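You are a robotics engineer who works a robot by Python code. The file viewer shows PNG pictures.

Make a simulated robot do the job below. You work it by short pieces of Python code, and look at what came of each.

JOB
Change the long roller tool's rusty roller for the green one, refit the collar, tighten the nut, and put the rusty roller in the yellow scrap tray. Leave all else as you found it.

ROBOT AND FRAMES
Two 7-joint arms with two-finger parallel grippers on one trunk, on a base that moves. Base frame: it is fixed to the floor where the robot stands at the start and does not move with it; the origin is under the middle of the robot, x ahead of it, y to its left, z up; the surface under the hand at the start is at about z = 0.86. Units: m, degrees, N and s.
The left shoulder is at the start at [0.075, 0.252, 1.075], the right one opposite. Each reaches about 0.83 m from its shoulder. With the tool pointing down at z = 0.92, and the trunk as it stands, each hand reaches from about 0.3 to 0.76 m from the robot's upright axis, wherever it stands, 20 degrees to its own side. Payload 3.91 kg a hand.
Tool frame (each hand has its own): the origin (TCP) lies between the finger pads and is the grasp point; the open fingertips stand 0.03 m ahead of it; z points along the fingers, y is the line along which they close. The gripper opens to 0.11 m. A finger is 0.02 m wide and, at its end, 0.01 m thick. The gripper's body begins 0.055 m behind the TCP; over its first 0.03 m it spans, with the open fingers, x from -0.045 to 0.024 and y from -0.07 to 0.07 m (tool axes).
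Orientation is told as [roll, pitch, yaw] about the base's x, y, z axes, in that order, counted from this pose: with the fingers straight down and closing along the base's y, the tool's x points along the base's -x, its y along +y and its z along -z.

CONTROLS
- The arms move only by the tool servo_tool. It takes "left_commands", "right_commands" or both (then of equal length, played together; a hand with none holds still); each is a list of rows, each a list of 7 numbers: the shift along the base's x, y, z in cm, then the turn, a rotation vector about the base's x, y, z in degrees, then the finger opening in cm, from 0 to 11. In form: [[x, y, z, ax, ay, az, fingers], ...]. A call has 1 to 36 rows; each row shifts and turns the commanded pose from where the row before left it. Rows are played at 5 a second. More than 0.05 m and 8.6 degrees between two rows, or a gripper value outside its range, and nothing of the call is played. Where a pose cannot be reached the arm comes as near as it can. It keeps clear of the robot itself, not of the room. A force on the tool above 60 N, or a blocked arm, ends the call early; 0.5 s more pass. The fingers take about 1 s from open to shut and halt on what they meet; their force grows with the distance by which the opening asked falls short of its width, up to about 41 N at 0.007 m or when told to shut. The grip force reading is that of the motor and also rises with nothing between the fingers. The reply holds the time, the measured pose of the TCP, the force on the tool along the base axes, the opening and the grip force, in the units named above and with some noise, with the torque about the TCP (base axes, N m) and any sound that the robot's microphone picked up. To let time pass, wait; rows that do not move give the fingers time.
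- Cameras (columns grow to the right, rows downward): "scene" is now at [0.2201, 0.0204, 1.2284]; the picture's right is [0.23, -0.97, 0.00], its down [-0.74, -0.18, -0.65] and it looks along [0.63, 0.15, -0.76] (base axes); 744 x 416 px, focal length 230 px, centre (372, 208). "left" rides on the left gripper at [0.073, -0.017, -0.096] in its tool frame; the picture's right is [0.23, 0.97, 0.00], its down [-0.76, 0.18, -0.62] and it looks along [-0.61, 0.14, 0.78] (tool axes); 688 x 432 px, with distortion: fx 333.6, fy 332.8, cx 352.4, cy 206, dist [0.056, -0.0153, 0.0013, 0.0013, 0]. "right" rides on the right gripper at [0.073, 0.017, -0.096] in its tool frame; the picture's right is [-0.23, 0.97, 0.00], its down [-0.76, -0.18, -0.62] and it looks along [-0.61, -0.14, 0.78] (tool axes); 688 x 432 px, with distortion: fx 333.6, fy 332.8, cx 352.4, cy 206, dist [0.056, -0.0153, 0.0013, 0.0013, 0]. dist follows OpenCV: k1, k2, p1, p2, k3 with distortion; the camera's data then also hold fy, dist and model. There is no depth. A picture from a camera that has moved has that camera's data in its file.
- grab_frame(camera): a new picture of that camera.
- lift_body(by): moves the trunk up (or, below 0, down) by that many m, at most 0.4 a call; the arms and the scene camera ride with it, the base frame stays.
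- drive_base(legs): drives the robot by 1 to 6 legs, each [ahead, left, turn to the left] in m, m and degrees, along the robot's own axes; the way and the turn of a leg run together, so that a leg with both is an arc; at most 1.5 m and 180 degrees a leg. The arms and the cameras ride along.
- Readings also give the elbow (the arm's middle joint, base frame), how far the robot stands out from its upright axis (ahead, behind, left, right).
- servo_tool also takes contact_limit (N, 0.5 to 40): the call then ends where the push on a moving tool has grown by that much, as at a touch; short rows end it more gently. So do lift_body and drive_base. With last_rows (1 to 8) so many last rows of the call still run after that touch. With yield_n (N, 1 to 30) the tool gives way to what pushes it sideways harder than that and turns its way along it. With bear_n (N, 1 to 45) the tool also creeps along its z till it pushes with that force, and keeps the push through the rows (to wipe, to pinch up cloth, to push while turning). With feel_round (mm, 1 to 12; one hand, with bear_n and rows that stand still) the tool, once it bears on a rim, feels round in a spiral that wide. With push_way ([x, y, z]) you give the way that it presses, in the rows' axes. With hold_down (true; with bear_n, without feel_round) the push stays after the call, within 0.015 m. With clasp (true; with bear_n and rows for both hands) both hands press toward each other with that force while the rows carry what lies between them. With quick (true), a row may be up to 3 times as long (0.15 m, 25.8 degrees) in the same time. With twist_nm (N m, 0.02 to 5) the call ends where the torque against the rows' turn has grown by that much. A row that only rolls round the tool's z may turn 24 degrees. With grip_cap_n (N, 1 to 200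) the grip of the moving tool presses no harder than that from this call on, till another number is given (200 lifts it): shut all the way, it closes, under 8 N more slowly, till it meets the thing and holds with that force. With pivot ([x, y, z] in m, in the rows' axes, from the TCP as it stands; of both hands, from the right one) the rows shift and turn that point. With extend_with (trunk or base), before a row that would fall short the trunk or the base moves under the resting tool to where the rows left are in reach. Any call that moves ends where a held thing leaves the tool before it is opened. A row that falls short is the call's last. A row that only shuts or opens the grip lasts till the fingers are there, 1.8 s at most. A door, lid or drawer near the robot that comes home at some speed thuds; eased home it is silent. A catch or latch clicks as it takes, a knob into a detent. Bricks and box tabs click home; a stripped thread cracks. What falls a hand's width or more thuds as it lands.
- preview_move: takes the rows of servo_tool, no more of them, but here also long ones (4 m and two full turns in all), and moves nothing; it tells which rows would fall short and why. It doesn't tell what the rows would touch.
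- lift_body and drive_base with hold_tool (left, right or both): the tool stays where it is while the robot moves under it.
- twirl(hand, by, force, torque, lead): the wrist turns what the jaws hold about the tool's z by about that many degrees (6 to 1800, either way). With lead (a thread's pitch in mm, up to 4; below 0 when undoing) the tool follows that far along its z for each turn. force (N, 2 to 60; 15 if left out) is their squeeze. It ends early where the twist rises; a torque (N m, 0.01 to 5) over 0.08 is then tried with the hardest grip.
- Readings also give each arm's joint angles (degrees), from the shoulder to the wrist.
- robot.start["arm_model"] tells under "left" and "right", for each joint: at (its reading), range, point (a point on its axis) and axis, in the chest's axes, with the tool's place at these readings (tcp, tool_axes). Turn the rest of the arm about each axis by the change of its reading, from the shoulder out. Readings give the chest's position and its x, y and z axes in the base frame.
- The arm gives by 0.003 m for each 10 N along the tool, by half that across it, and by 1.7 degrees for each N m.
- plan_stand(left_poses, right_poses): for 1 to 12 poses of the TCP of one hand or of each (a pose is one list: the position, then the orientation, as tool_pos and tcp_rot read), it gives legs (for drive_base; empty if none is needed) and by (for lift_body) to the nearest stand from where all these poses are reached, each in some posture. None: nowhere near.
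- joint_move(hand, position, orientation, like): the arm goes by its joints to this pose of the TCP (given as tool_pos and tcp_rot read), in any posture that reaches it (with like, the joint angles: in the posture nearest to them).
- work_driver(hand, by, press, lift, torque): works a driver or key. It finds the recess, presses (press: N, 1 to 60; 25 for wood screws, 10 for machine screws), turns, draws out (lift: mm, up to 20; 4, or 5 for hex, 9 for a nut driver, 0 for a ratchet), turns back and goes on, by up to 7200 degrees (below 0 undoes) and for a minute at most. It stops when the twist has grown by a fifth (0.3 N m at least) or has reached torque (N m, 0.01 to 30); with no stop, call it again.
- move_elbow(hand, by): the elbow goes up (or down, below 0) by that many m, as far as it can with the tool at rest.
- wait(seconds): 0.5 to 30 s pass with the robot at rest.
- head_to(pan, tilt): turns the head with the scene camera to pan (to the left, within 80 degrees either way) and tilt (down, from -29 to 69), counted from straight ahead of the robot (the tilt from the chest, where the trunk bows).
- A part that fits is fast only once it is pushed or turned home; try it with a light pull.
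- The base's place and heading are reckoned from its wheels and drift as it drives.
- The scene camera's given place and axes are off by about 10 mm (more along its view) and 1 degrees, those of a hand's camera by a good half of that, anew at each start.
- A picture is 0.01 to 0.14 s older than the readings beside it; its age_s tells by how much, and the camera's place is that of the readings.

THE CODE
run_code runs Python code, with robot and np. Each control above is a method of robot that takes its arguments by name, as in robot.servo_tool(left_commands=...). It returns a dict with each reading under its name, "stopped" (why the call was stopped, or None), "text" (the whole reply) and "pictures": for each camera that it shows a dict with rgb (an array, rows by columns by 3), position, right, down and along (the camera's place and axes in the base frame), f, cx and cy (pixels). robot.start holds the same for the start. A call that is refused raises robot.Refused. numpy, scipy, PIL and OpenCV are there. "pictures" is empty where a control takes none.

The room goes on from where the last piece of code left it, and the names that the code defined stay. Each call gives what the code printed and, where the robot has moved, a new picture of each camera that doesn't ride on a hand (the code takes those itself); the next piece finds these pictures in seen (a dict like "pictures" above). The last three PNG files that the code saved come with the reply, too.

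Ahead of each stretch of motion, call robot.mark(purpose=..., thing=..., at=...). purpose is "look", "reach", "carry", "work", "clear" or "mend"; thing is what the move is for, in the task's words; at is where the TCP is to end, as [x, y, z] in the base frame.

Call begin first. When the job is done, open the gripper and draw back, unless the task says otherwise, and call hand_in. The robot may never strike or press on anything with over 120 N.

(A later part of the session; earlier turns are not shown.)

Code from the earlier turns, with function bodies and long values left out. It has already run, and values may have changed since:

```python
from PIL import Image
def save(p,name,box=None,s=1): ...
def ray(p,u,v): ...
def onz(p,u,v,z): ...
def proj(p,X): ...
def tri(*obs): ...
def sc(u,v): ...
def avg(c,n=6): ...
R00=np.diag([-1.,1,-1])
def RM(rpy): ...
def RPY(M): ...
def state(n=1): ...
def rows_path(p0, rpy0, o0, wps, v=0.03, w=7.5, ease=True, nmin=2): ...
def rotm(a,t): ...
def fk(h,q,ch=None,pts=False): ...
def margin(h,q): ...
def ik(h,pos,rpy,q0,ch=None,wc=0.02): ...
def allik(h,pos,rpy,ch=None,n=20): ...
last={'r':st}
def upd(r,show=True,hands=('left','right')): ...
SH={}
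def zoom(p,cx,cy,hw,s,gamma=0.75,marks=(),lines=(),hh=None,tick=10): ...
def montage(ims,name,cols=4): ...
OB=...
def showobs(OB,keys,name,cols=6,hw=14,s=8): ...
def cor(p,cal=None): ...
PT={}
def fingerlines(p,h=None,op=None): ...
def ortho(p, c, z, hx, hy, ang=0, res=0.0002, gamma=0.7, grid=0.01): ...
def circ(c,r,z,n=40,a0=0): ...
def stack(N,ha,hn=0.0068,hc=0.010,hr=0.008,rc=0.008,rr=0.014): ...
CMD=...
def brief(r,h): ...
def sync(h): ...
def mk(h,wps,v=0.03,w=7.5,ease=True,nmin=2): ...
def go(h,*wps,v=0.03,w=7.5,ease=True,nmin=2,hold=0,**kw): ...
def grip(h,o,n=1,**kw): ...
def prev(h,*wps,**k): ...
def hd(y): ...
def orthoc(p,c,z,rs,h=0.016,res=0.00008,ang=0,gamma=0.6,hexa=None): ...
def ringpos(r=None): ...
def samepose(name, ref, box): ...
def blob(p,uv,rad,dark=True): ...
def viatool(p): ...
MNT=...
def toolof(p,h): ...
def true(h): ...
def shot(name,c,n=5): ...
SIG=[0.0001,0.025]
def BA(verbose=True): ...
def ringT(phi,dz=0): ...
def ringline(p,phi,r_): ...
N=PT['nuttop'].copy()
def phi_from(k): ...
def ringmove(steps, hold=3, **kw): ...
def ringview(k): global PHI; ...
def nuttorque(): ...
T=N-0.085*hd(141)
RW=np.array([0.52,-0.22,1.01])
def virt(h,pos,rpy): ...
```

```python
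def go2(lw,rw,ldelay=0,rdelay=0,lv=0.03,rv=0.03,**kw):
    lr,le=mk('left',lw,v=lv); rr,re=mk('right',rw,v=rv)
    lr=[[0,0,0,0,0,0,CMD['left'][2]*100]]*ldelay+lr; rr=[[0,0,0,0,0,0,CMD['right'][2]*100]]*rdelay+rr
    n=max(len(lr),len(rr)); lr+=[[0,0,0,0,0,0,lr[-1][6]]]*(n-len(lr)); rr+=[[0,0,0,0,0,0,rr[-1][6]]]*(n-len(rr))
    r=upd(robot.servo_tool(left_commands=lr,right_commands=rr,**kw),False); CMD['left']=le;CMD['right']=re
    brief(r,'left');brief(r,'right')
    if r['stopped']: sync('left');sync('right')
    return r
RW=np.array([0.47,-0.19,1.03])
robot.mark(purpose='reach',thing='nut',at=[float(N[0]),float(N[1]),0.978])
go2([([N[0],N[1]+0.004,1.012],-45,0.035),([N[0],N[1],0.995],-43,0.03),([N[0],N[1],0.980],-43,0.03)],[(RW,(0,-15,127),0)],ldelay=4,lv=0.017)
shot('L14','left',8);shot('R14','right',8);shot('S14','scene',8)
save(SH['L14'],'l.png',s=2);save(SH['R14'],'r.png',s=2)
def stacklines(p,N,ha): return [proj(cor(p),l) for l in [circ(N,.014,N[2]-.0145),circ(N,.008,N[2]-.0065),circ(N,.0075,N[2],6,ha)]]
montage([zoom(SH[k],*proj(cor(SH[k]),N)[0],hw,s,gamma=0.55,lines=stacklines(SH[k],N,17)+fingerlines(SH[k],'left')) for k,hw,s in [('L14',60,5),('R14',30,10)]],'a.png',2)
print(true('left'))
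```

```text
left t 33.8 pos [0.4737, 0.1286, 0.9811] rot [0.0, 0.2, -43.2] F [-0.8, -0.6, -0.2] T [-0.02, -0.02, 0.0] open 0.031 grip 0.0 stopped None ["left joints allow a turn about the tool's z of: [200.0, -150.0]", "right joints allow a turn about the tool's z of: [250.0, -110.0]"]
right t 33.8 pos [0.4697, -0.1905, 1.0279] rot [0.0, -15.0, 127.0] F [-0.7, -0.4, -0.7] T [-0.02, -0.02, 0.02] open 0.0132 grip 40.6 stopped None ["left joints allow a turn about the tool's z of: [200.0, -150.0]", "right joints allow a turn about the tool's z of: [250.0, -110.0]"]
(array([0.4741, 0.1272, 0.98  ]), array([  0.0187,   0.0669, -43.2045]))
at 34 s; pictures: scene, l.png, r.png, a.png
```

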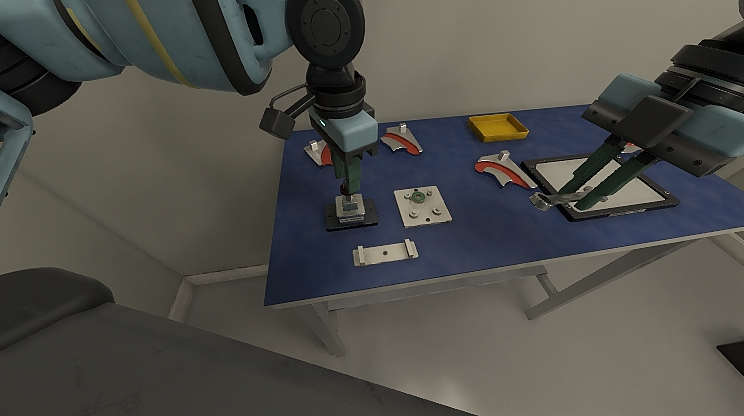

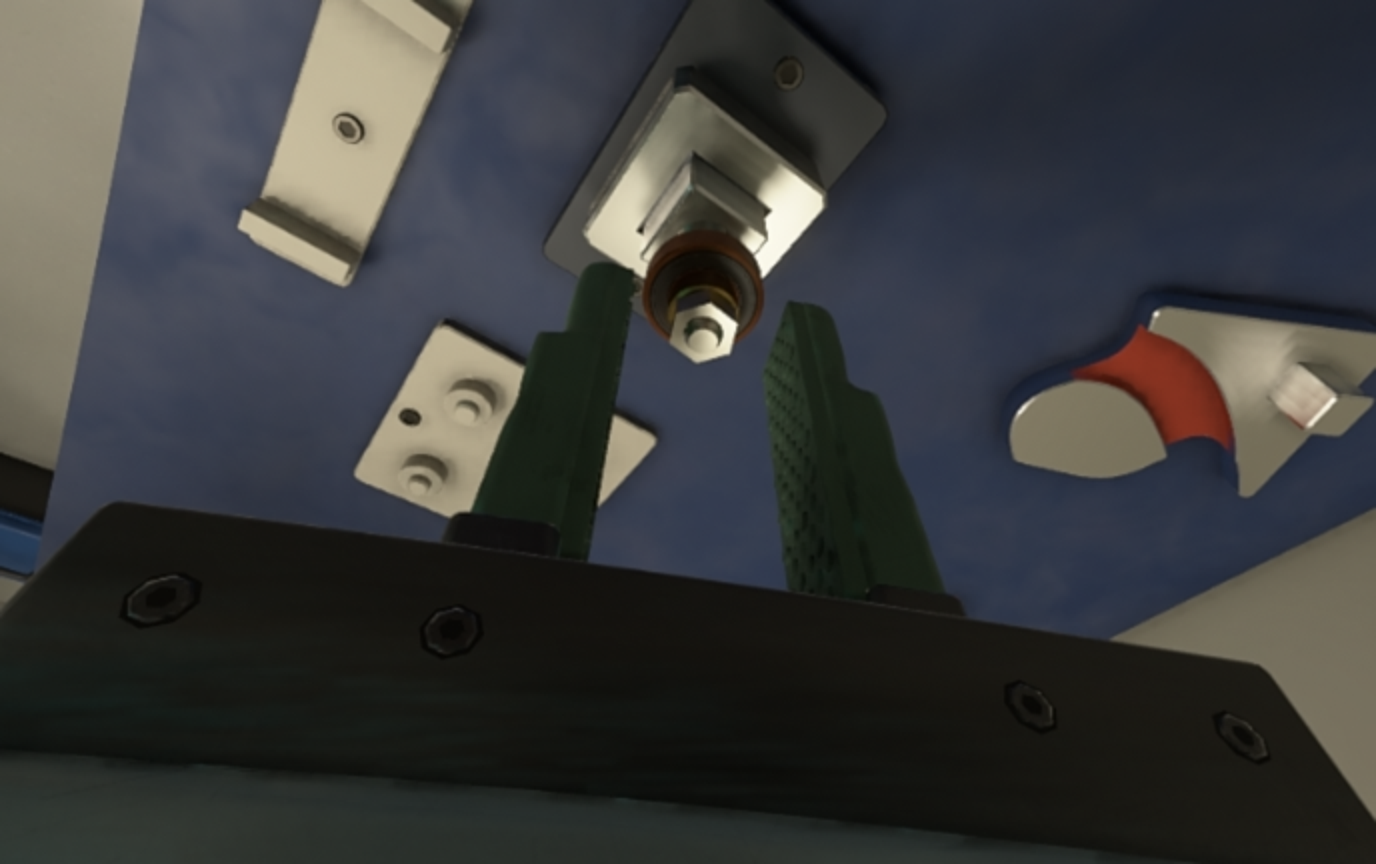

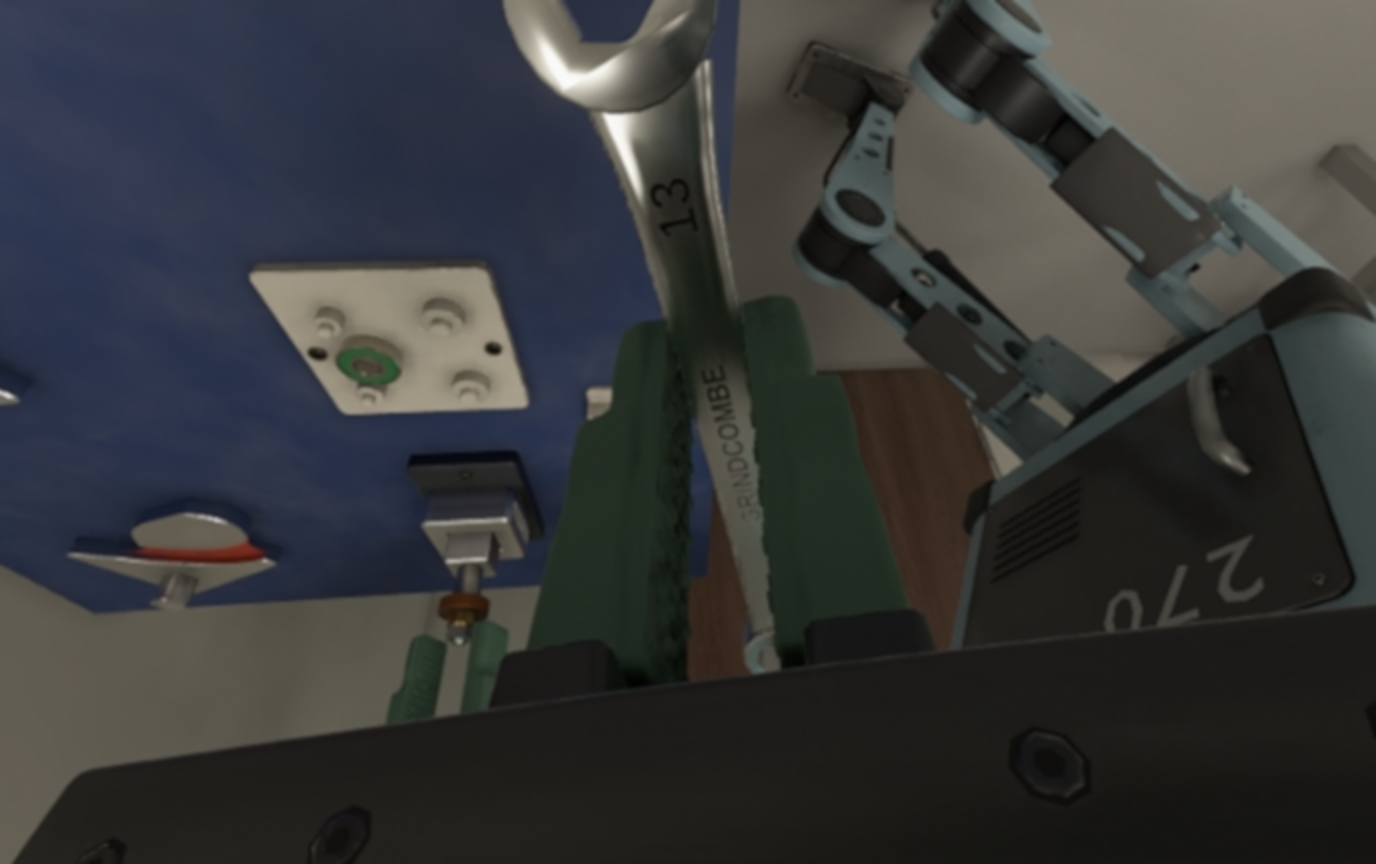

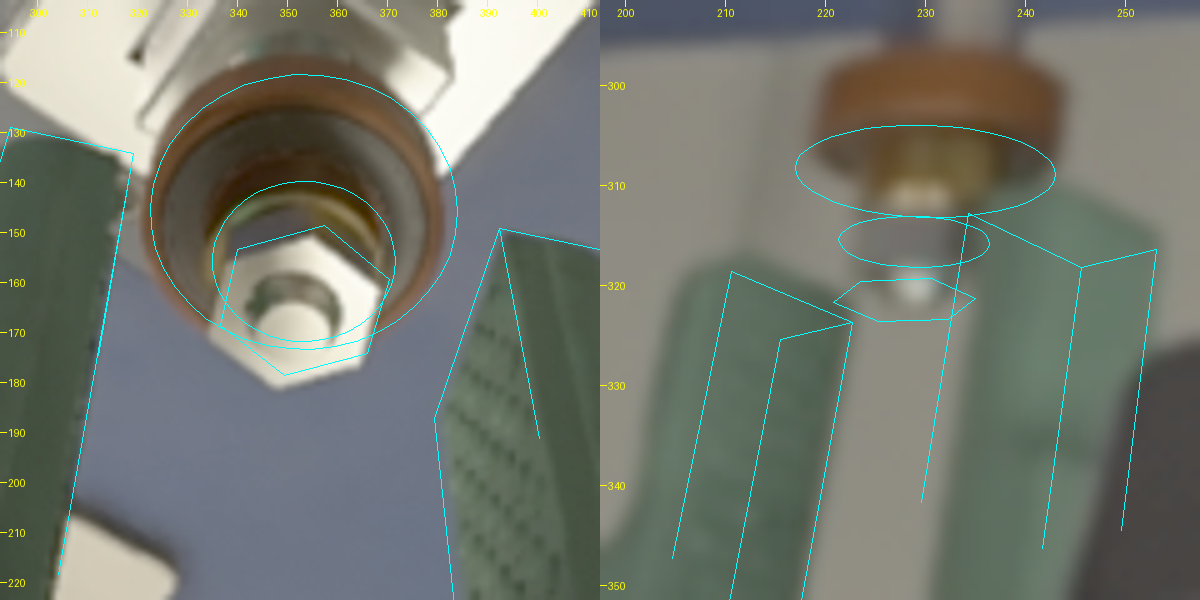

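```python
def lview(k,c=None,lines=None):
    shot('L'+k,'left',6);shot('R'+k,'right',6);shot('S'+k,'scene',6)
    p,e=true('left'); tip=p+RM(e)@np.array([0,0,0.03]) if c is None else c; print('cam-derived',p,e)
    montage([zoom(SH[s_+k],*proj(cor(SH[s_+k]),tip)[0],hw,s,gamma=0.55,lines=[proj(cor(SH[s_+k]),l) for l in (lines or [])]) for s_,hw,s in [('L',55,6),('R',33,10),('S',33,10)]]+[Image.fromarray(SH['L'+k]['rgb'])],'a.png',2)
go('left',([N[0],N[1],0.9776],-43,0.021),v=0.003)
robot.mark(purpose='work',thing='nut (unscrew by hand)',at=[float(N[0]),float(N[1]),0.986])
r=upd(robot.twirl(hand='left',by=-1080,lead=-1.25),False); brief(r,'left')
lview('15')
```

```text
left t 35.0 pos [0.4741, 0.1283, 0.9778] rot [0.0, 0.2, -42.9] F [0.5, -1.1, -0.4] T [0.0, 0.03, 0.0] open 0.0211 grip 0.1 stopped None ["left joints allow a turn about the tool's z of: [200.0, -150.0]"]
   err mm [ 0.3 -0.2  0.2]
left t 98.2 pos [0.4729, 0.1292, 0.9825] rot [0.0, -0.4, -41.9] F [-0.1, 0.1, -0.4] T [-0.02, 0.05, 0.0] open 0.0216 grip 0.0 stopped None ['fingers rolled: -1080.0', 'strokes: 8']
cam-derived [0.475  0.1281 0.9822] [ -0.1215  -0.4153 -41.851 ]
at 98 s; pictures: scene, a.png
```

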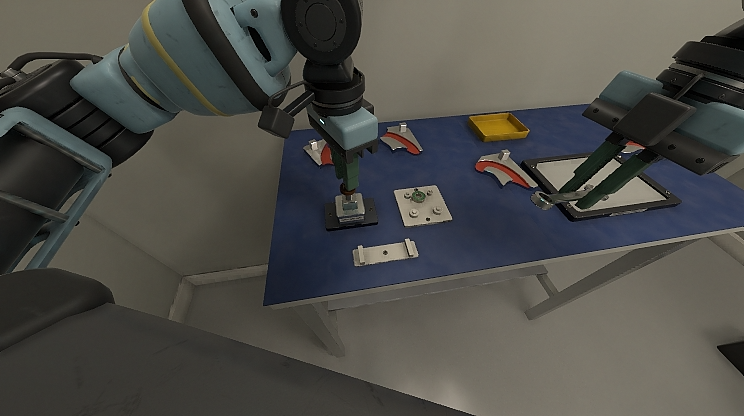

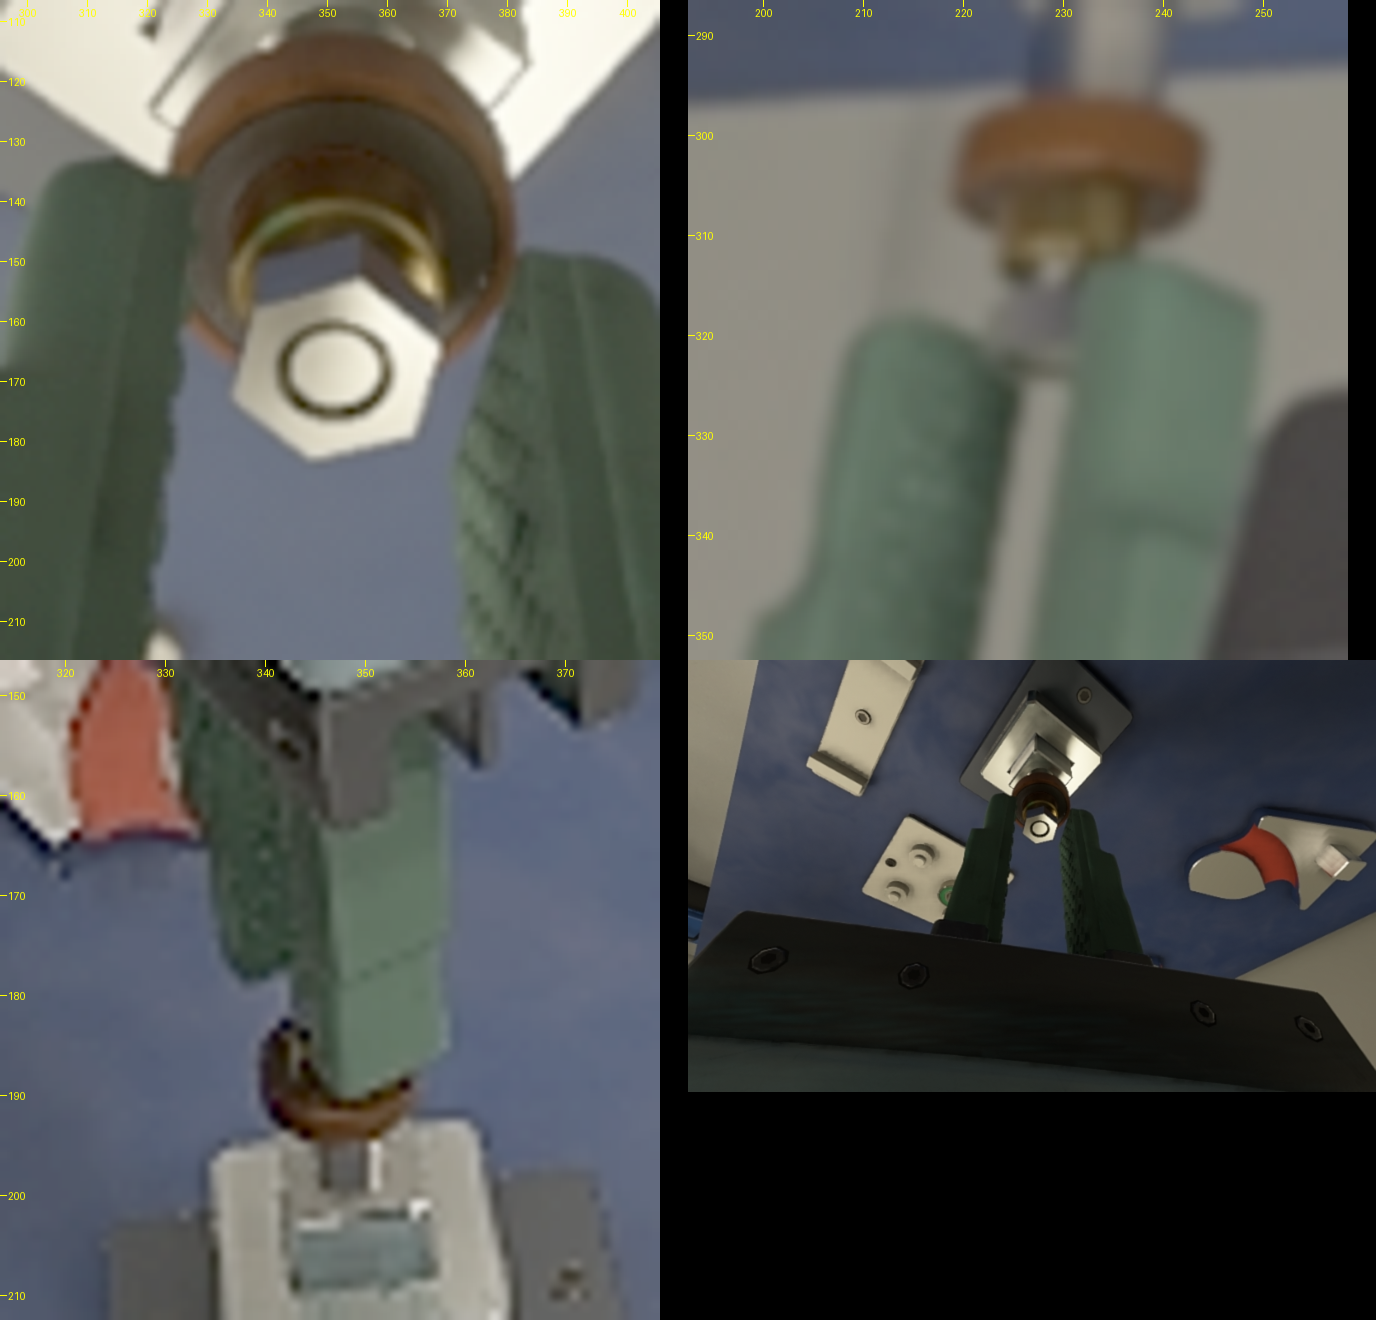

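```python
print(last['r']['text'])
robot.mark(purpose='work',thing='nut (unscrew by hand)',at=[float(N[0]),float(N[1]),0.988])
r=upd(robot.twirl(hand='left',by=-1800,lead=-1.15),False); brief(r,'left')
lview('16')
```

```text
clock: 98.2
left_tool_pos: [0.4729, 0.1292, 0.9825]
left_tcp_rot: [0.0, -0.4, -41.9]
left_contact_force: [-0.1, 0.1, -0.4]
left_mean force: [0.63, -0.17, 0.11]
left_torque: [-0.02, 0.05, 0.0]
left_opening: 0.0216
left_grip_force: 0.0
left_joint angles: [122.0, 32.5, -72.9, 107.5, 95.4, -106.1, 33.9]
left_elbow: [0.3701, 0.4079, 1.0839]
right_tool_pos: [0.4687, -0.1895, 1.028]
right_tcp_rot: [0.0, -15.0, 127.0]
right_contact_force: [-0.8, -1.2, -0.5]
right_mean force: [-0.08, -0.32, -0.72]
right_torque: [-0.04, 0.01, 0.02]
right_opening: 0.0132
right_grip_force: 41.5
right_joint angles: [135.1, 45.7, -83.5, 102.7, 117.0, -97.3, -65.4]
right_elbow: [0.319, -0.4686, 1.1323]
trunk travel left (down, up): [-0.338, 0.176]
robot x, y, heading: [0.0002, -0.001, 0.3]
stands out: [0.555, 0.309, 0.476, 0.539]
chest position: [0.0576, 0.0005, 1.082]
chest axes: [[0.8512, 0.0, -0.5248], [0.0, 1.0, 0.0], [0.5248, 0.0, 0.8512]]
head pan, tilt: [13.5, 49.5]
fingers rolled: -1080.0
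strokes: 8
left t 123.6 pos [0.4737, 0.129, 0.9882] rot [-0.7, 0.2, 78.4] F [-0.1, 0.0, 0.5] T [0.03, 0.04, 0.04] open 0.0127 grip 12.9 stopped it has come off its thread and is still held ['fingers rolled: -480.0', 'strokes: 4', 'stopped: it has come off its thread and is still held']
cam-derived [0.4735 0.1294 0.9885] [-0.6812  0.2518 78.3808]
at 124 s; pictures: scene, a.png
```

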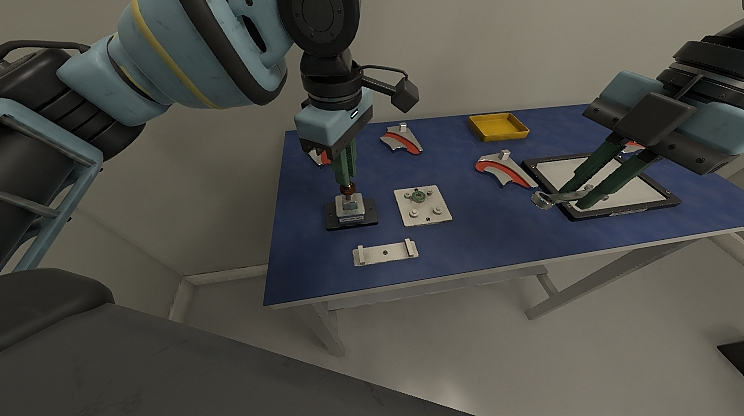

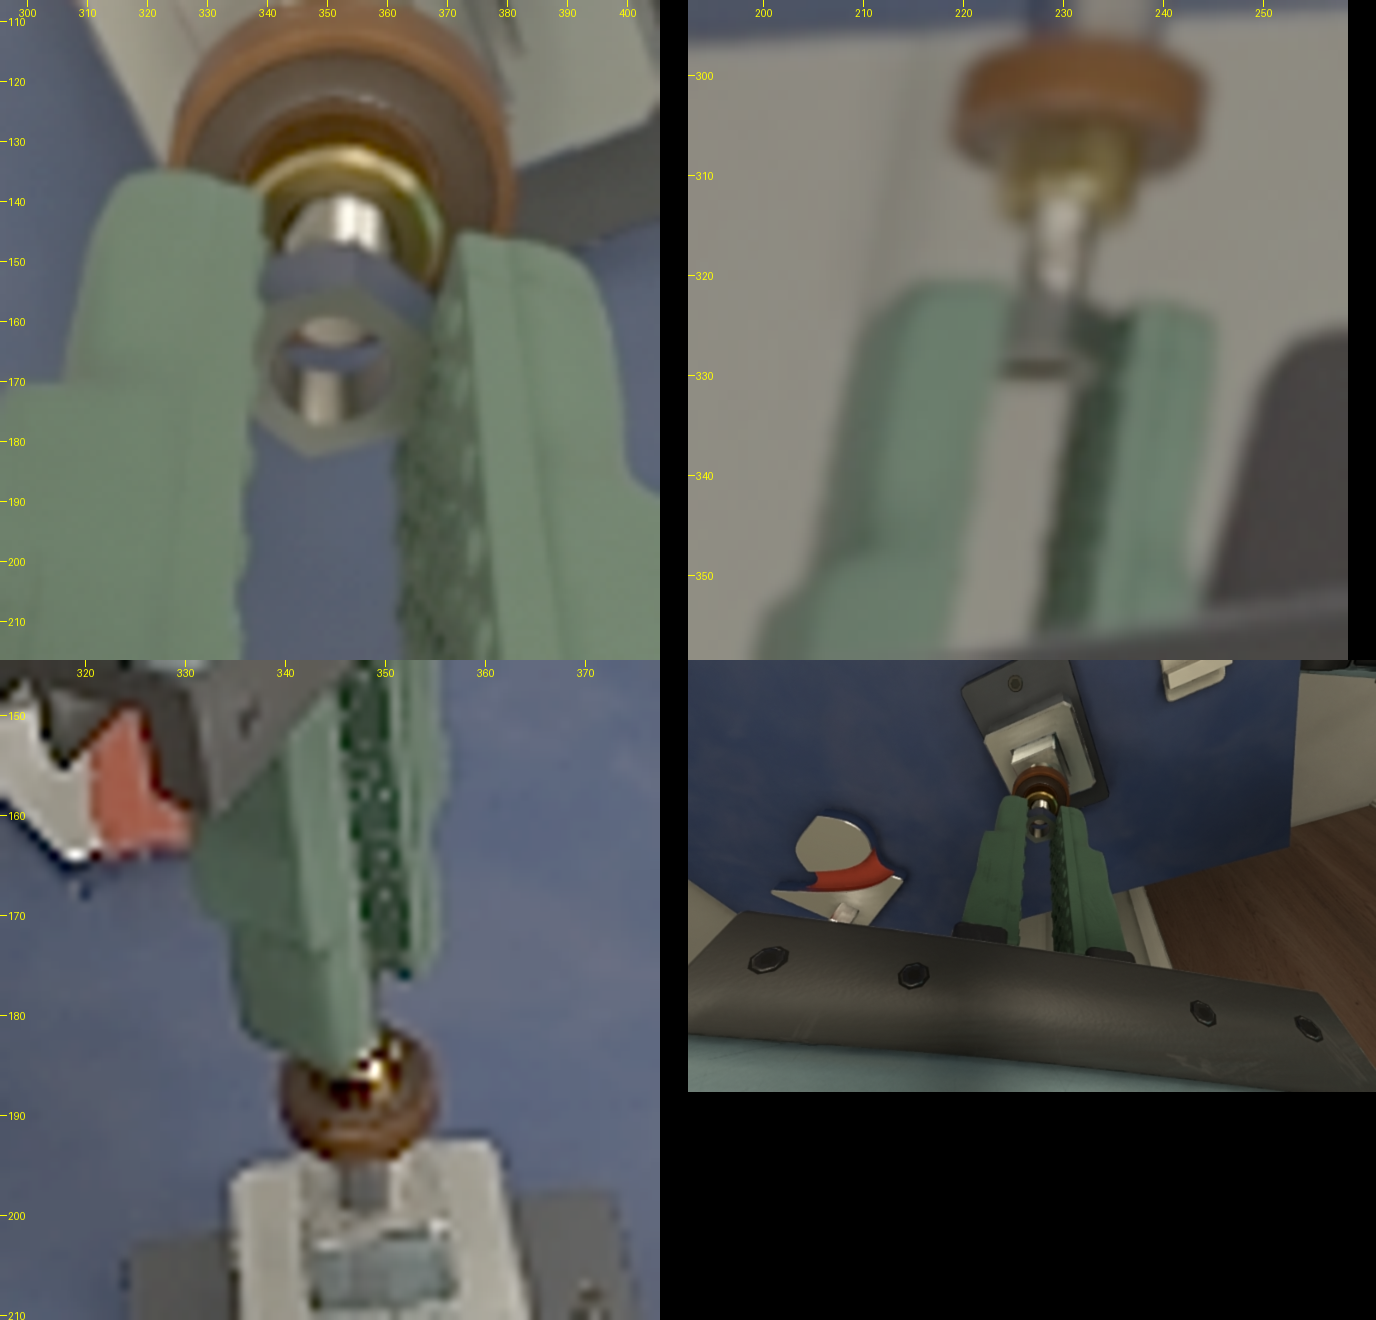

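```python
sync('left'); CMD['left'][2]=0.0
new={'R14':{'pholeN':(246.5,174),'pholeF':(158.3,176.7),'pegA':(233,198),'pegB':(218.5,163),'pegC':(183,201),'pegD':(161,166.5),'pc3':(264,203.5),'pc4':(171.5,207.5),'pc2':(124.5,135.5),'green':(182.7,183.7),'tip1':(34,276),'tc2':(46,306.5)},
'L14':{'pholeN':(204.5,208),'pegA':(232,206),'pegB':(207.5,243.5),'pc3':(221,162),'pc4':(328,218.3),'rackhole':(174,64),'bholeL':(394,36.7),'tip1':(622,248)}}
for s_ in new:
    for k,uv in new[s_].items(): OB[k][s_]=uv
sub={k:{s:uv for s,uv in OB[k].items() if s in new} for k in OB}
showobs(sub,list(sub),'a.png',hw=14,s=8)
```

```text
at 124 s; pictures: a.png
```

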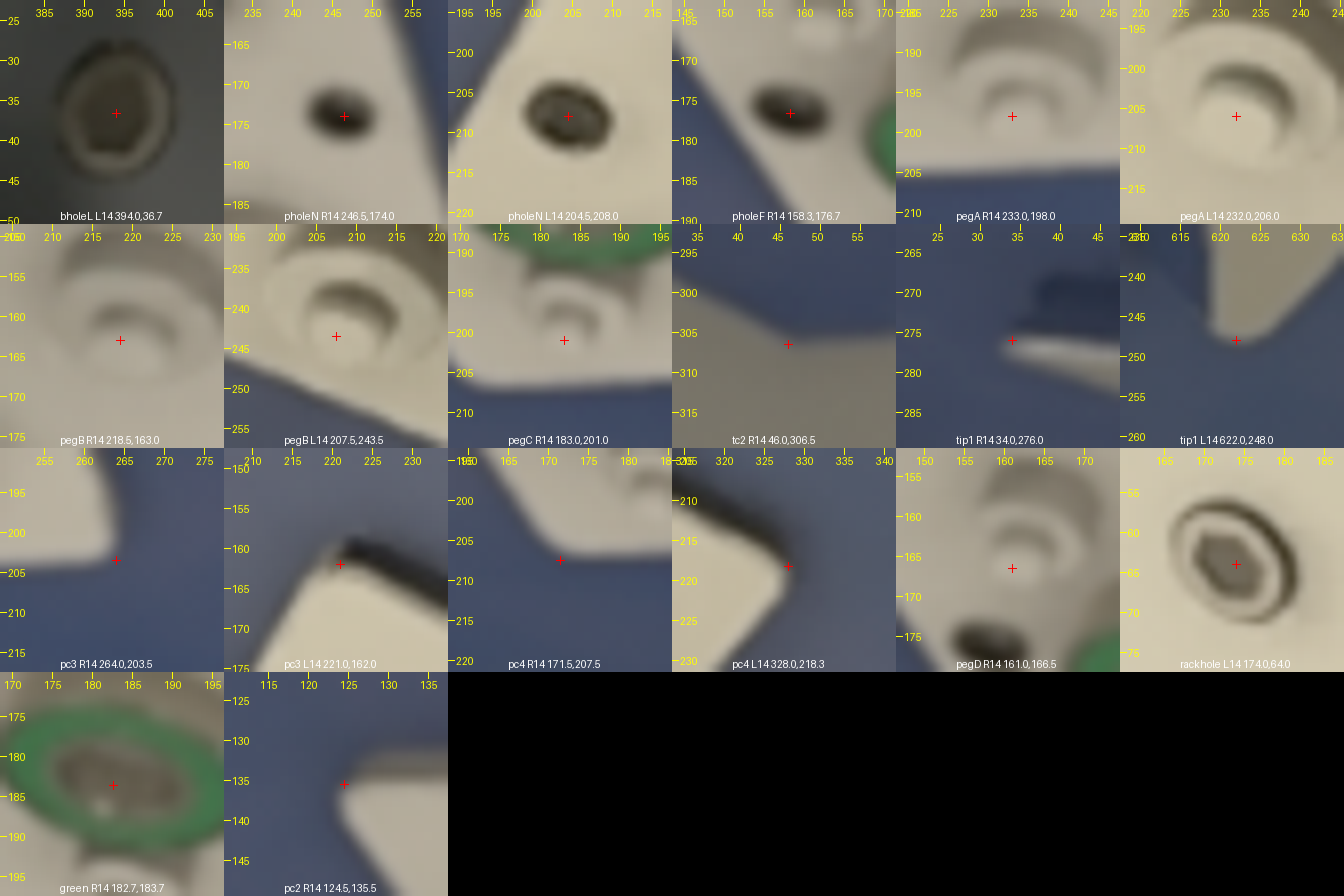

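```python
new={'R14':{'pholeN':(246.2,173.9),'pholeF':(158.4,176.6),'pegA':(233.5,198.7),'pegB':(219.3,163.8),'pegC':(183,201),'pegD':(161,166.3),'pc3':(263.3,202.8),'pc4':(171.5,206.8),'pc2':(124.5,135.8),'green':(183.4,183.3),'tip1':(33,276.7),'tc2':(45.5,306.2)},
'L14':{'pholeN':(204.5,208),'pegA':(232.2,207),'pegB':(208,243.7),'pc3':(221,162.5),'pc4':(327.7,218.6),'rackhole':(173.6,63.8),'bholeL':(393.7,37),'tip1':(621.5,248.3)}}
for s_ in new:
    for k,uv in new[s_].items(): OB[k][s_]=uv
SIG[:]=[0.0006,0.07]; BA()
def peglines(c,rp,hp,rb): return [circ(c,rp,c[2]),circ(c,rp,c[2]-hp),circ(c,rb,c[2]-hp),circ(c,rb,0.864)]
ims=[]
for s_,k,hw in [('R2','pegA',50),('L14','pegA',20),('R14','pegB',20),('R4','pegD',20),('R14','pegD',20),('L1','pegC',20)]:
    q=cor(SH[s_]); L=peglines(PT[k],*((0.00425,0.005,0.009) if k in('pegA','pegB') else (0.0027,0.004,0.006)))
    off=np.array(OB[k][s_])-proj(q,PT[k])[0]
    ims.append(zoom(SH[s_],*proj(q,PT[k]-[0,0,0.005])[0],hw,200//hw,gamma=0.9,lines=[proj(q,l)+off for l in L]))
montage(ims,'b.png',3)
```

```text
scene [-0.2  7.6 -0.6] [-1.37 -0.36 -0.37] +- [1.8 1.9 1.5] [0.24 0.23 0.15]
left [ 1.4 -1.1  1.4] [-0.03 -0.32  0.19] +- [0.5 0.5 0.5] [0.16 0.15 0.11]
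right [-3.2 -5.2 11.4] [1.04 0.45 0.1 ] +- [0.4 0.4 0.5] [0.12 0.12 0.11]
ring [0.3771 0.1137 0.8788] [0.4 0.5 0.7] {'S0': 0.5, 'R1': 0.2, 'L1': 0.1}
bholeR [0.489  0.0901 0.8714] [0.6 0.9 1.4] {'S0': 0.2, 'R0': 0.3, 'R1': 0.2}
bholeL [0.4579 0.1639 0.8698] [0.5 0.5 1.1] {'S0': 0.3, 'L1': 0.2, 'L14': 0.1}
pholeN [ 0.4948 -0.0206  0.8653] [0.4 0.5 0.7] {'S0': 0.3, 'R0': 0.2, 'L1': 0.1, 'R14': 0.2, 'L14': 0.3}
pholeF [0.5677 0.0113 0.8656] [0.5 0.5 0.7] {'S0': 0.2, 'R1': 0.3, 'L1': 0.1, 'R4': 0.2, 'R14': 0.2}
pegA [0.4999 0.0078 0.8757] [0.4 0.4 0.7] {'S0': 0.6, 'R0': 0.2, 'R1': 0.2, 'L1': 0.4, 'R2': 0.3, 'R4': 0.0, 'R14': 0.3, 'L14': 0.5}
pegB [ 0.5189 -0.0365  0.8756] [0.4 0.5 0.7] {'S0': 0.6, 'R0': 0.6, 'R14': 0.2, 'L14': 0.5}
pegC [0.544  0.0271 0.8765] [0.4 0.5 0.7] {'S0': 0.2, 'R1': 0.4, 'L1': 0.2, 'R4': 1.1, 'R14': 0.4}
tc1 [0.277  0.2048 0.8596] [0.8 1.1 1.2] {'S0': 0.2, 'R1': 0.5, 'R4': 0.2}
tc2 [0.7175 0.3969 0.8561] [1.3 1.1 1.3] {'S0': 0.0, 'L0': 0.2, 'R1': 0.4, 'R14': 0.5}
knob [0.6447 0.2763 0.89  ] [0.9 0.7 0.9] {'S0': 0.2, 'L0': 0.5, 'L1': 0.1, 'R1': 0.2}
tip1 [0.7017 0.2552 0.87  ] [1.  0.8 1. ] {'S0': 0.3, 'L0': 0.7, 'L1': 0.2, 'R1': 0.1, 'R4': 0.2, 'R14': 0.6, 'L14': 0.1}
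pc3 [0.4702 0.0202 0.8646] [0.4 0.4 0.7] {'S0': 0.6, 'R0': 0.2, 'R1': 0.5, 'L1': 0.8, 'R2': 0.4, 'R14': 0.9, 'L14': 0.3}
pc4 [0.5554 0.0572 0.864 ] [0.5 0.5 0.7] {'S0': 0.3, 'R1': 0.3, 'L1': 0.6, 'R4': 0.2, 'R14': 0.4, 'L14': 0.9}
nuttop [0.4738 0.1281 0.9531] [0.4 0.5 0.6] {'S0': 0.5, 'R1': 0.3, 'L1': 0.2}
pegD [ 0.5629 -0.0173  0.8759] [0.5 0.5 0.8] {'R4': 0.2, 'R0': 1.7, 'S0': 0.5, 'R14': 0.7}
rackhole [0.4067 0.0445 0.8635] [0.4 0.4 0.7] {'R4': 0.3, 'S4': 0.0, 'L14': 0.3}
green [0.5455 0.004  0.8724] [0.5 0.5 0.7] {'R4': 0.2, 'R1': 0.5, 'L1': 0.3, 'S0': 0.4, 'R14': 0.4}
pc2 [ 0.5923 -0.0298  0.8641] [0.5 0.6 0.8] {'R4': 0.5, 'R0': 1.4, 'S0': 0.6, 'R14': 0.2}
[('L1', [0.6, 0.6]), ('L1', [1.0, 0.1]), ('L1', [-0.1, -0.7]), ('L1', [-1.2, 1.0]), ('R1', [0.0, -0.3]), ('R1', [1.2, 1.3]), ('R1', [-0.5, -0.8]), ('R1', [-0.4, 1.2])]
cost 65.28768313253903
at 124 s; pictures: b.png
```

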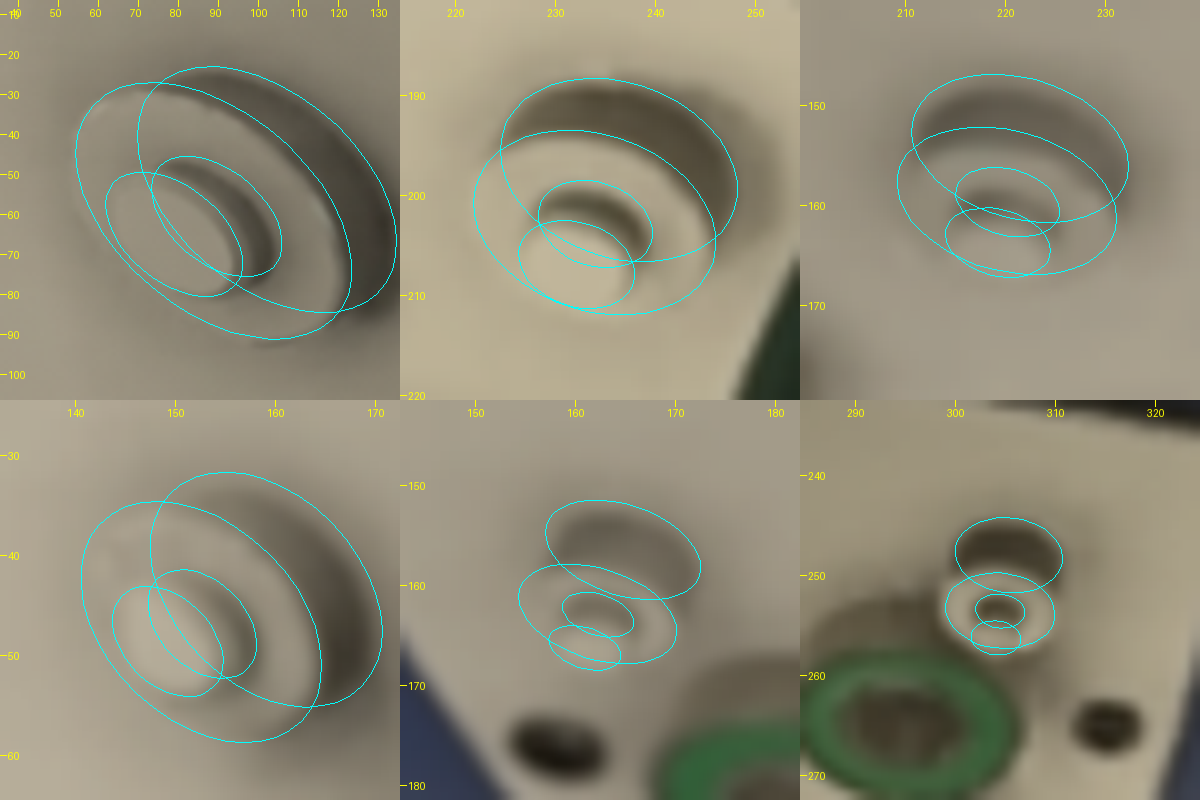

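```python
D=PT['pegD'].copy()
robot.mark(purpose='carry',thing='nut',at=[float(D[0]),float(D[1]),0.905])
p=CMD['left'][0]
W=[(p+[0,0,0.016],(0,0,74),0),([0.52,0.055,1.0],20,0),([D[0],D[1],0.955],-40,0),([D[0],D[1],0.923],-46,0)]
prev('left',*W,v=0.016)
go('left',*W,v=0.016,grip_cap_n=20)
lview('17',lines=[circ(D,0.0027,D[2])])
```

```text
21 every row is in reach
left t 128.1 pos [0.563, -0.0172, 0.9233] rot [0.1, -0.2, -46.1] F [0.4, 0.5, -0.7] T [0.01, 0.02, 0.0] open 0.0124 grip 20.2 stopped None ["left joints allow a turn about the tool's z of: [190.0, -150.0]"]
   err mm [0.1 0.1 0.3]
cam-derived [ 0.5623 -0.0179  0.9225] [  0.0941  -0.1957 -46.0882]
at 128 s; pictures: scene, a.png
```

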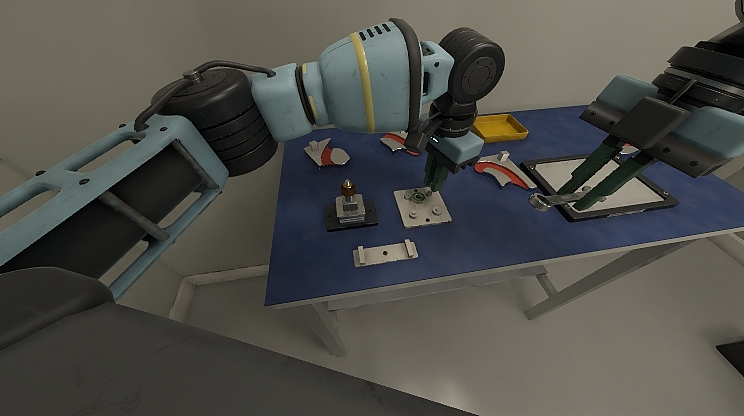

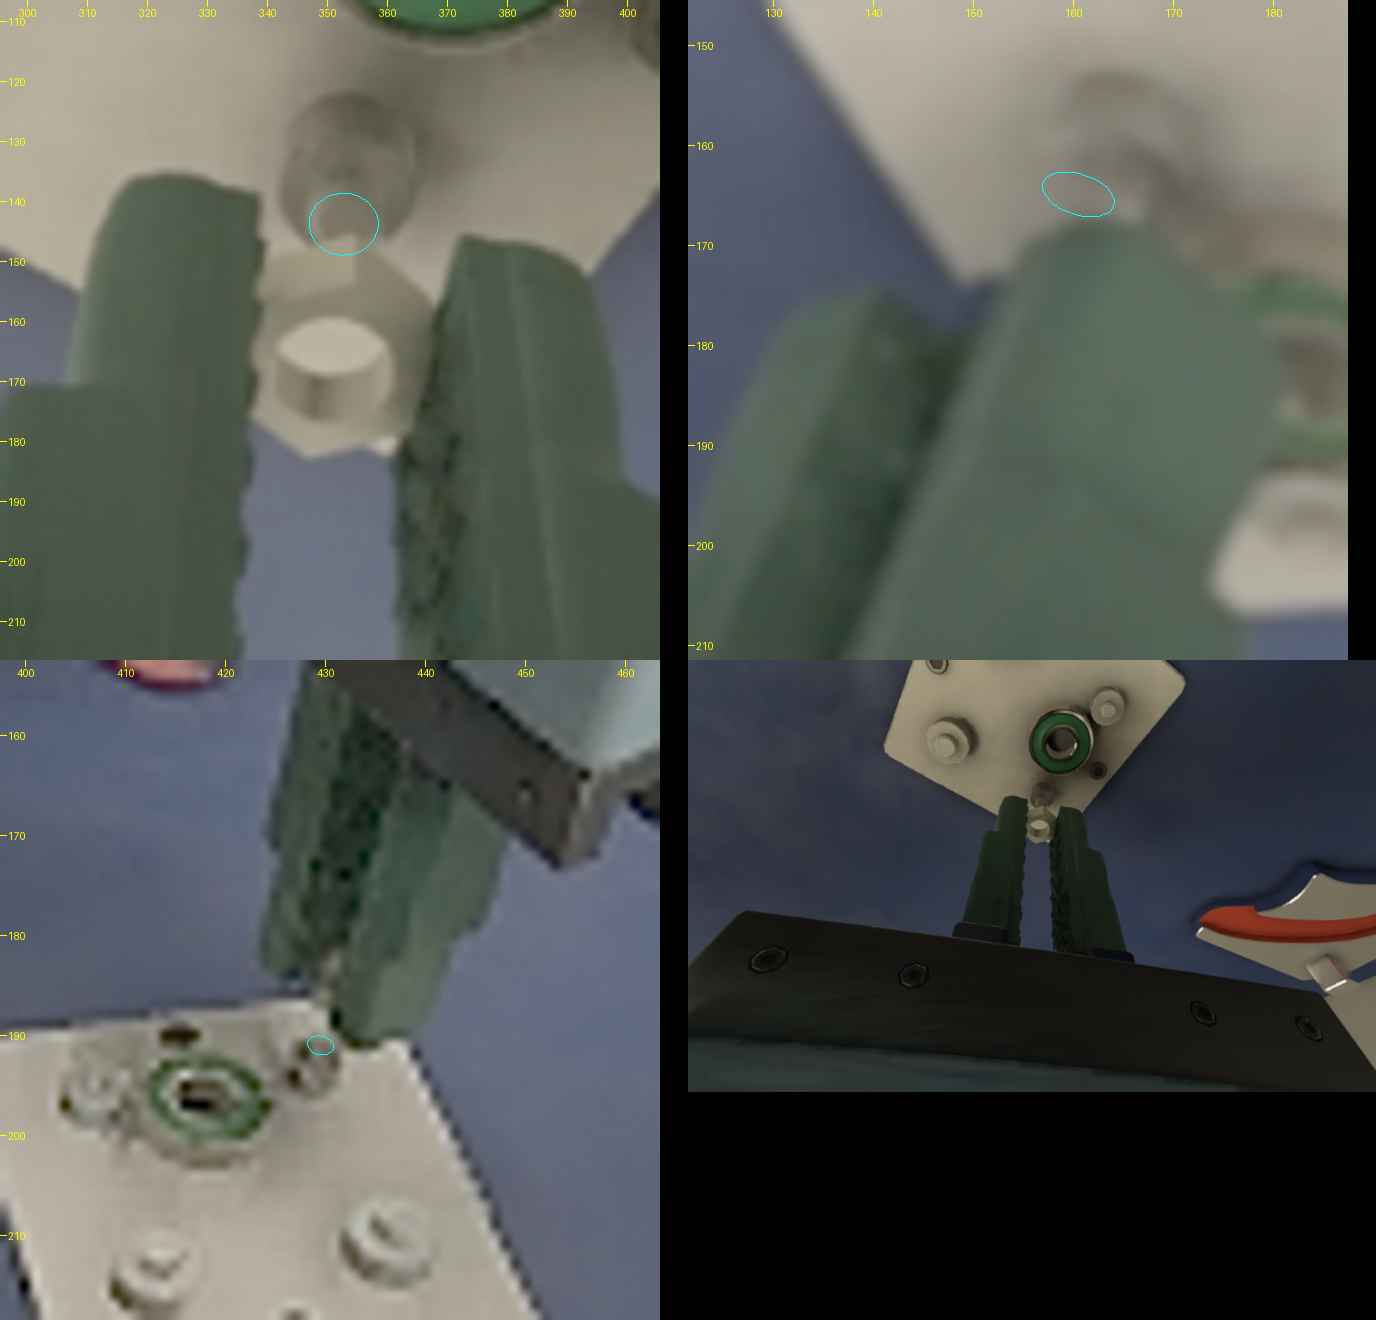

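```python
QT=virt('left',(0,0,0),(0,0,0))
def intool(u,v,zt):
    QT=virt('left',(0,0,0),(0,0,0)); return R00@onz(QT,u,v,-zt)
def toolpx(x): return proj(virt('left',(0,0,0),(0,0,0)),np.atleast_2d(x)@R00)
a=intool(351.2,168.2,0.0255); b=intool(353.3,141,0.047); b2=intool(353.5,138.3,0.050); print(a,b,b2, intool(350.8,165.8,0.0274))
d=RM((0,0,-46))@((b+b2)/2-a); d[2]=0; print(d)
T=CMD['left'][0]+d; NUTXY=T.copy()
go('left',([T[0],T[1],0.913],-46,0),([T[0],T[1],0.9045],-46,0),v=0.002,ease=False,contact_limit=3)
lview('18')
```

```text
[-0.0001  0.0002  0.0255] [0.0015 0.0007 0.047 ] [0.0014 0.0008 0.05  ] [-0.0001  0.      0.0274]
[-0.0006  0.0015  0.    ]
left t 130.4 pos [0.5619, -0.0154, 0.9046] rot [0.1, -0.3, -46.1] F [0.7, -2.6, -0.9] T [-0.09, -0.03, 0.02] open 0.0124 grip 20.4 stopped None ["left joints allow a turn about the tool's z of: [190.0, -150.0]"]
   err mm [-0.3  0.4  0.1]
cam-derived [ 0.5626 -0.0161  0.9036] [ -0.0005  -0.3202 -46.0402]
at 130 s; pictures: scene, a.png
```

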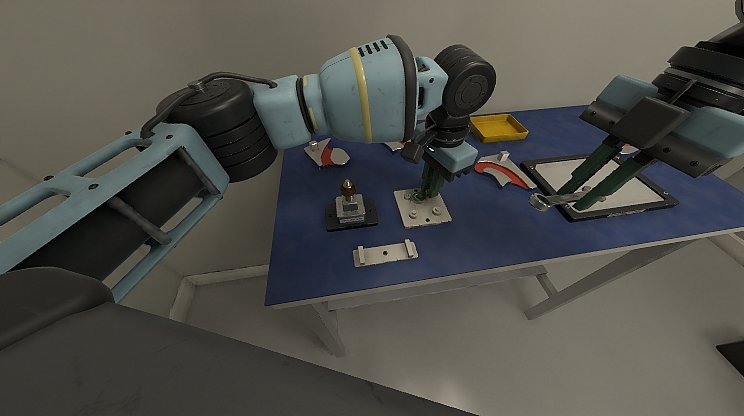

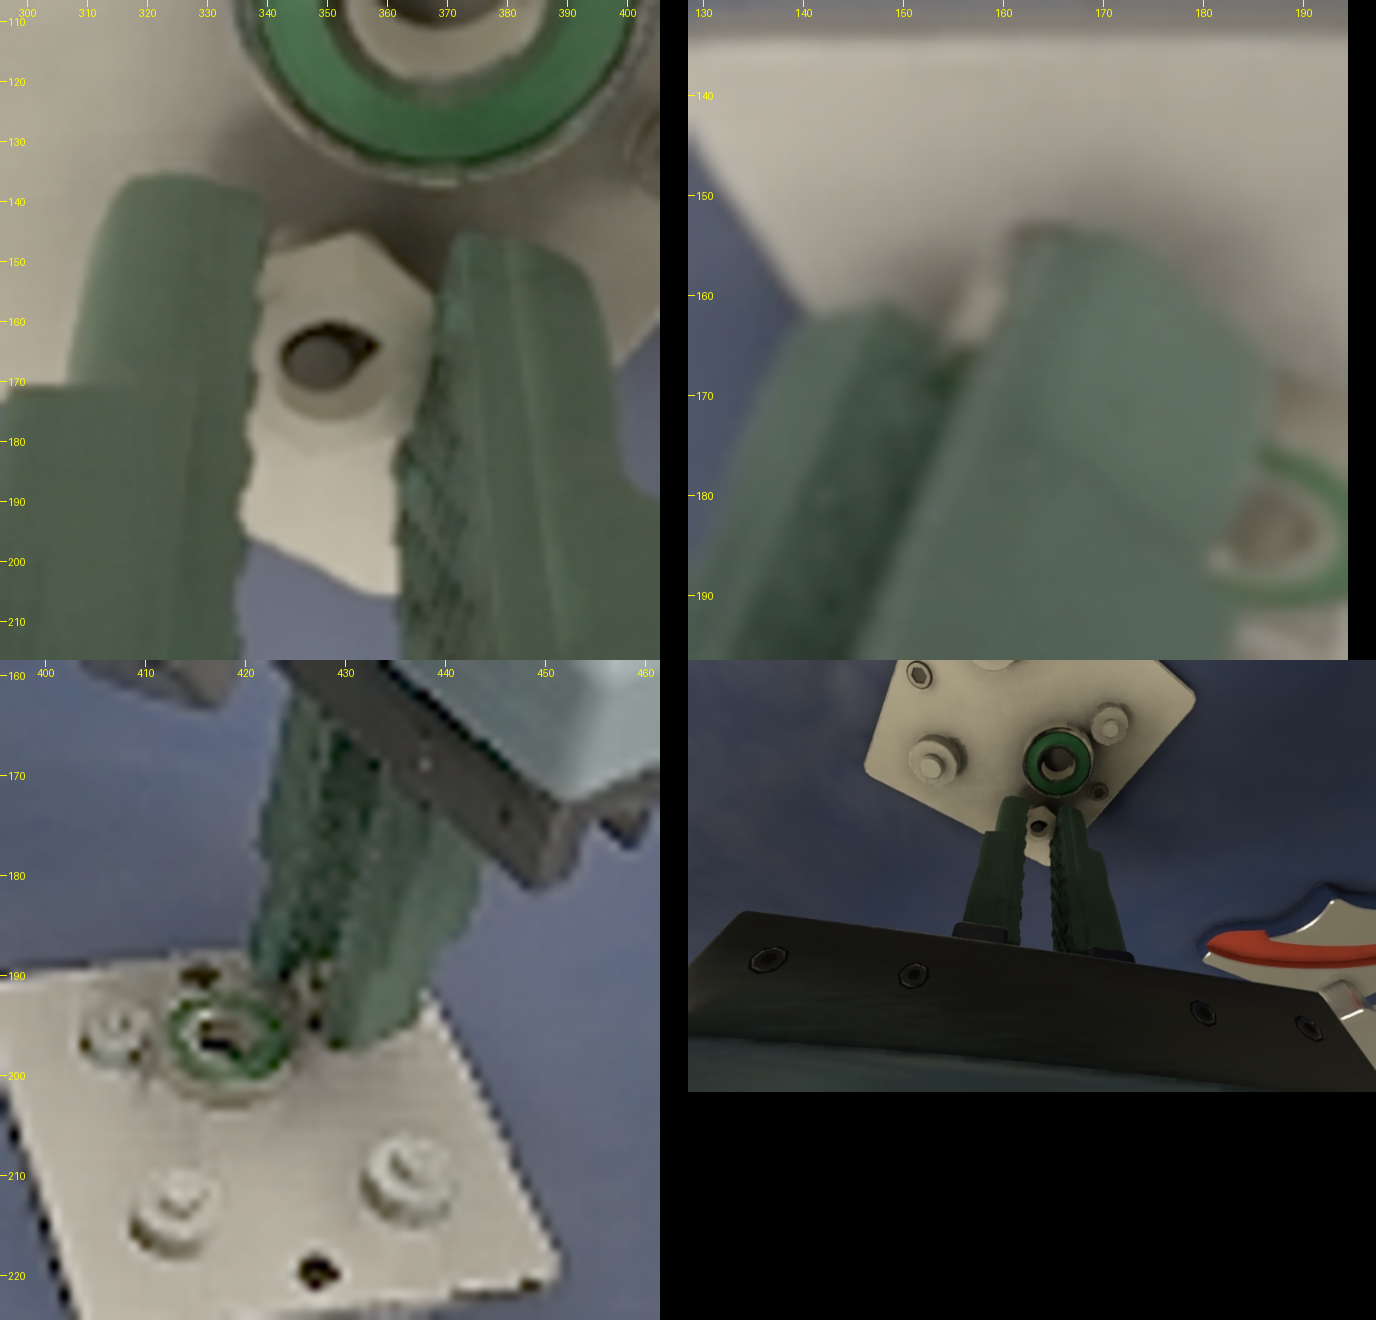

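```python
T=CMD['left'][0]+[-0.0001,-0.0010,-0.0004]
go('left',(T,-46,0),v=0.001,ease=False); NUTP=T.copy()
robot.mark(purpose='clear',thing='nut',at=[float(T[0]),float(T[1]),0.94])
grip('left',0.026); shot('L19','left')
N=np.array([0.4738,0.1285,0.953])
robot.mark(purpose='reach',thing='collar',at=[float(N[0]),float(N[1]),0.9705])
go('left',(T+[0,0,0.035],-46,0.03),([0.525,0.045,1.0],-52,0.034),([N[0]+0.003,N[1]-0.005,1.008],-58,0.034),([N[0],N[1],0.995],-60,0.034),([N[0],N[1],0.9708],-60,0.034),v=0.018)
lview('20',lines=[circ(N,0.008,N[2]-0.0065),circ(N,0.014,N[2]-0.0145)])
zoom(SH['L19'],351,165,40,8).save('b.png')
```

```text
left t 131.4 pos [0.5622, -0.0167, 0.9043] rot [0.2, -0.2, -46.1] F [0.2, -0.2, -0.7] T [0.0, 0.0, 0.0] open 0.0124 grip 19.8 stopped None ["left joints allow a turn about the tool's z of: [190.0, -150.0]"]
   err mm [0.1 0.1 0.2]
left t 132.0 pos [0.5623, -0.0167, 0.9042] rot [0.2, -0.2, -46.1] F [0.3, 0.0, -0.3] T [-0.01, -0.01, 0.0] open 0.0265 grip 0.0 stopped None ["left joints allow a turn about the tool's z of: [190.0, -150.0]"]
left t 135.8 pos [0.4747, 0.1291, 0.971] rot [-0.2, -0.2, -60.0] F [0.6, -0.6, -0.5] T [0.0, -0.03, -0.01] open 0.0334 grip 0.1 stopped None ["left joints allow a turn about the tool's z of: [180.0, -160.0]"]
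   err mm [0.9 0.6 0.2]
cam-derived [0.4752 0.1293 0.9702] [ -0.1784  -0.2022 -59.8433]
at 136 s; pictures: scene, a.png, b.png
```

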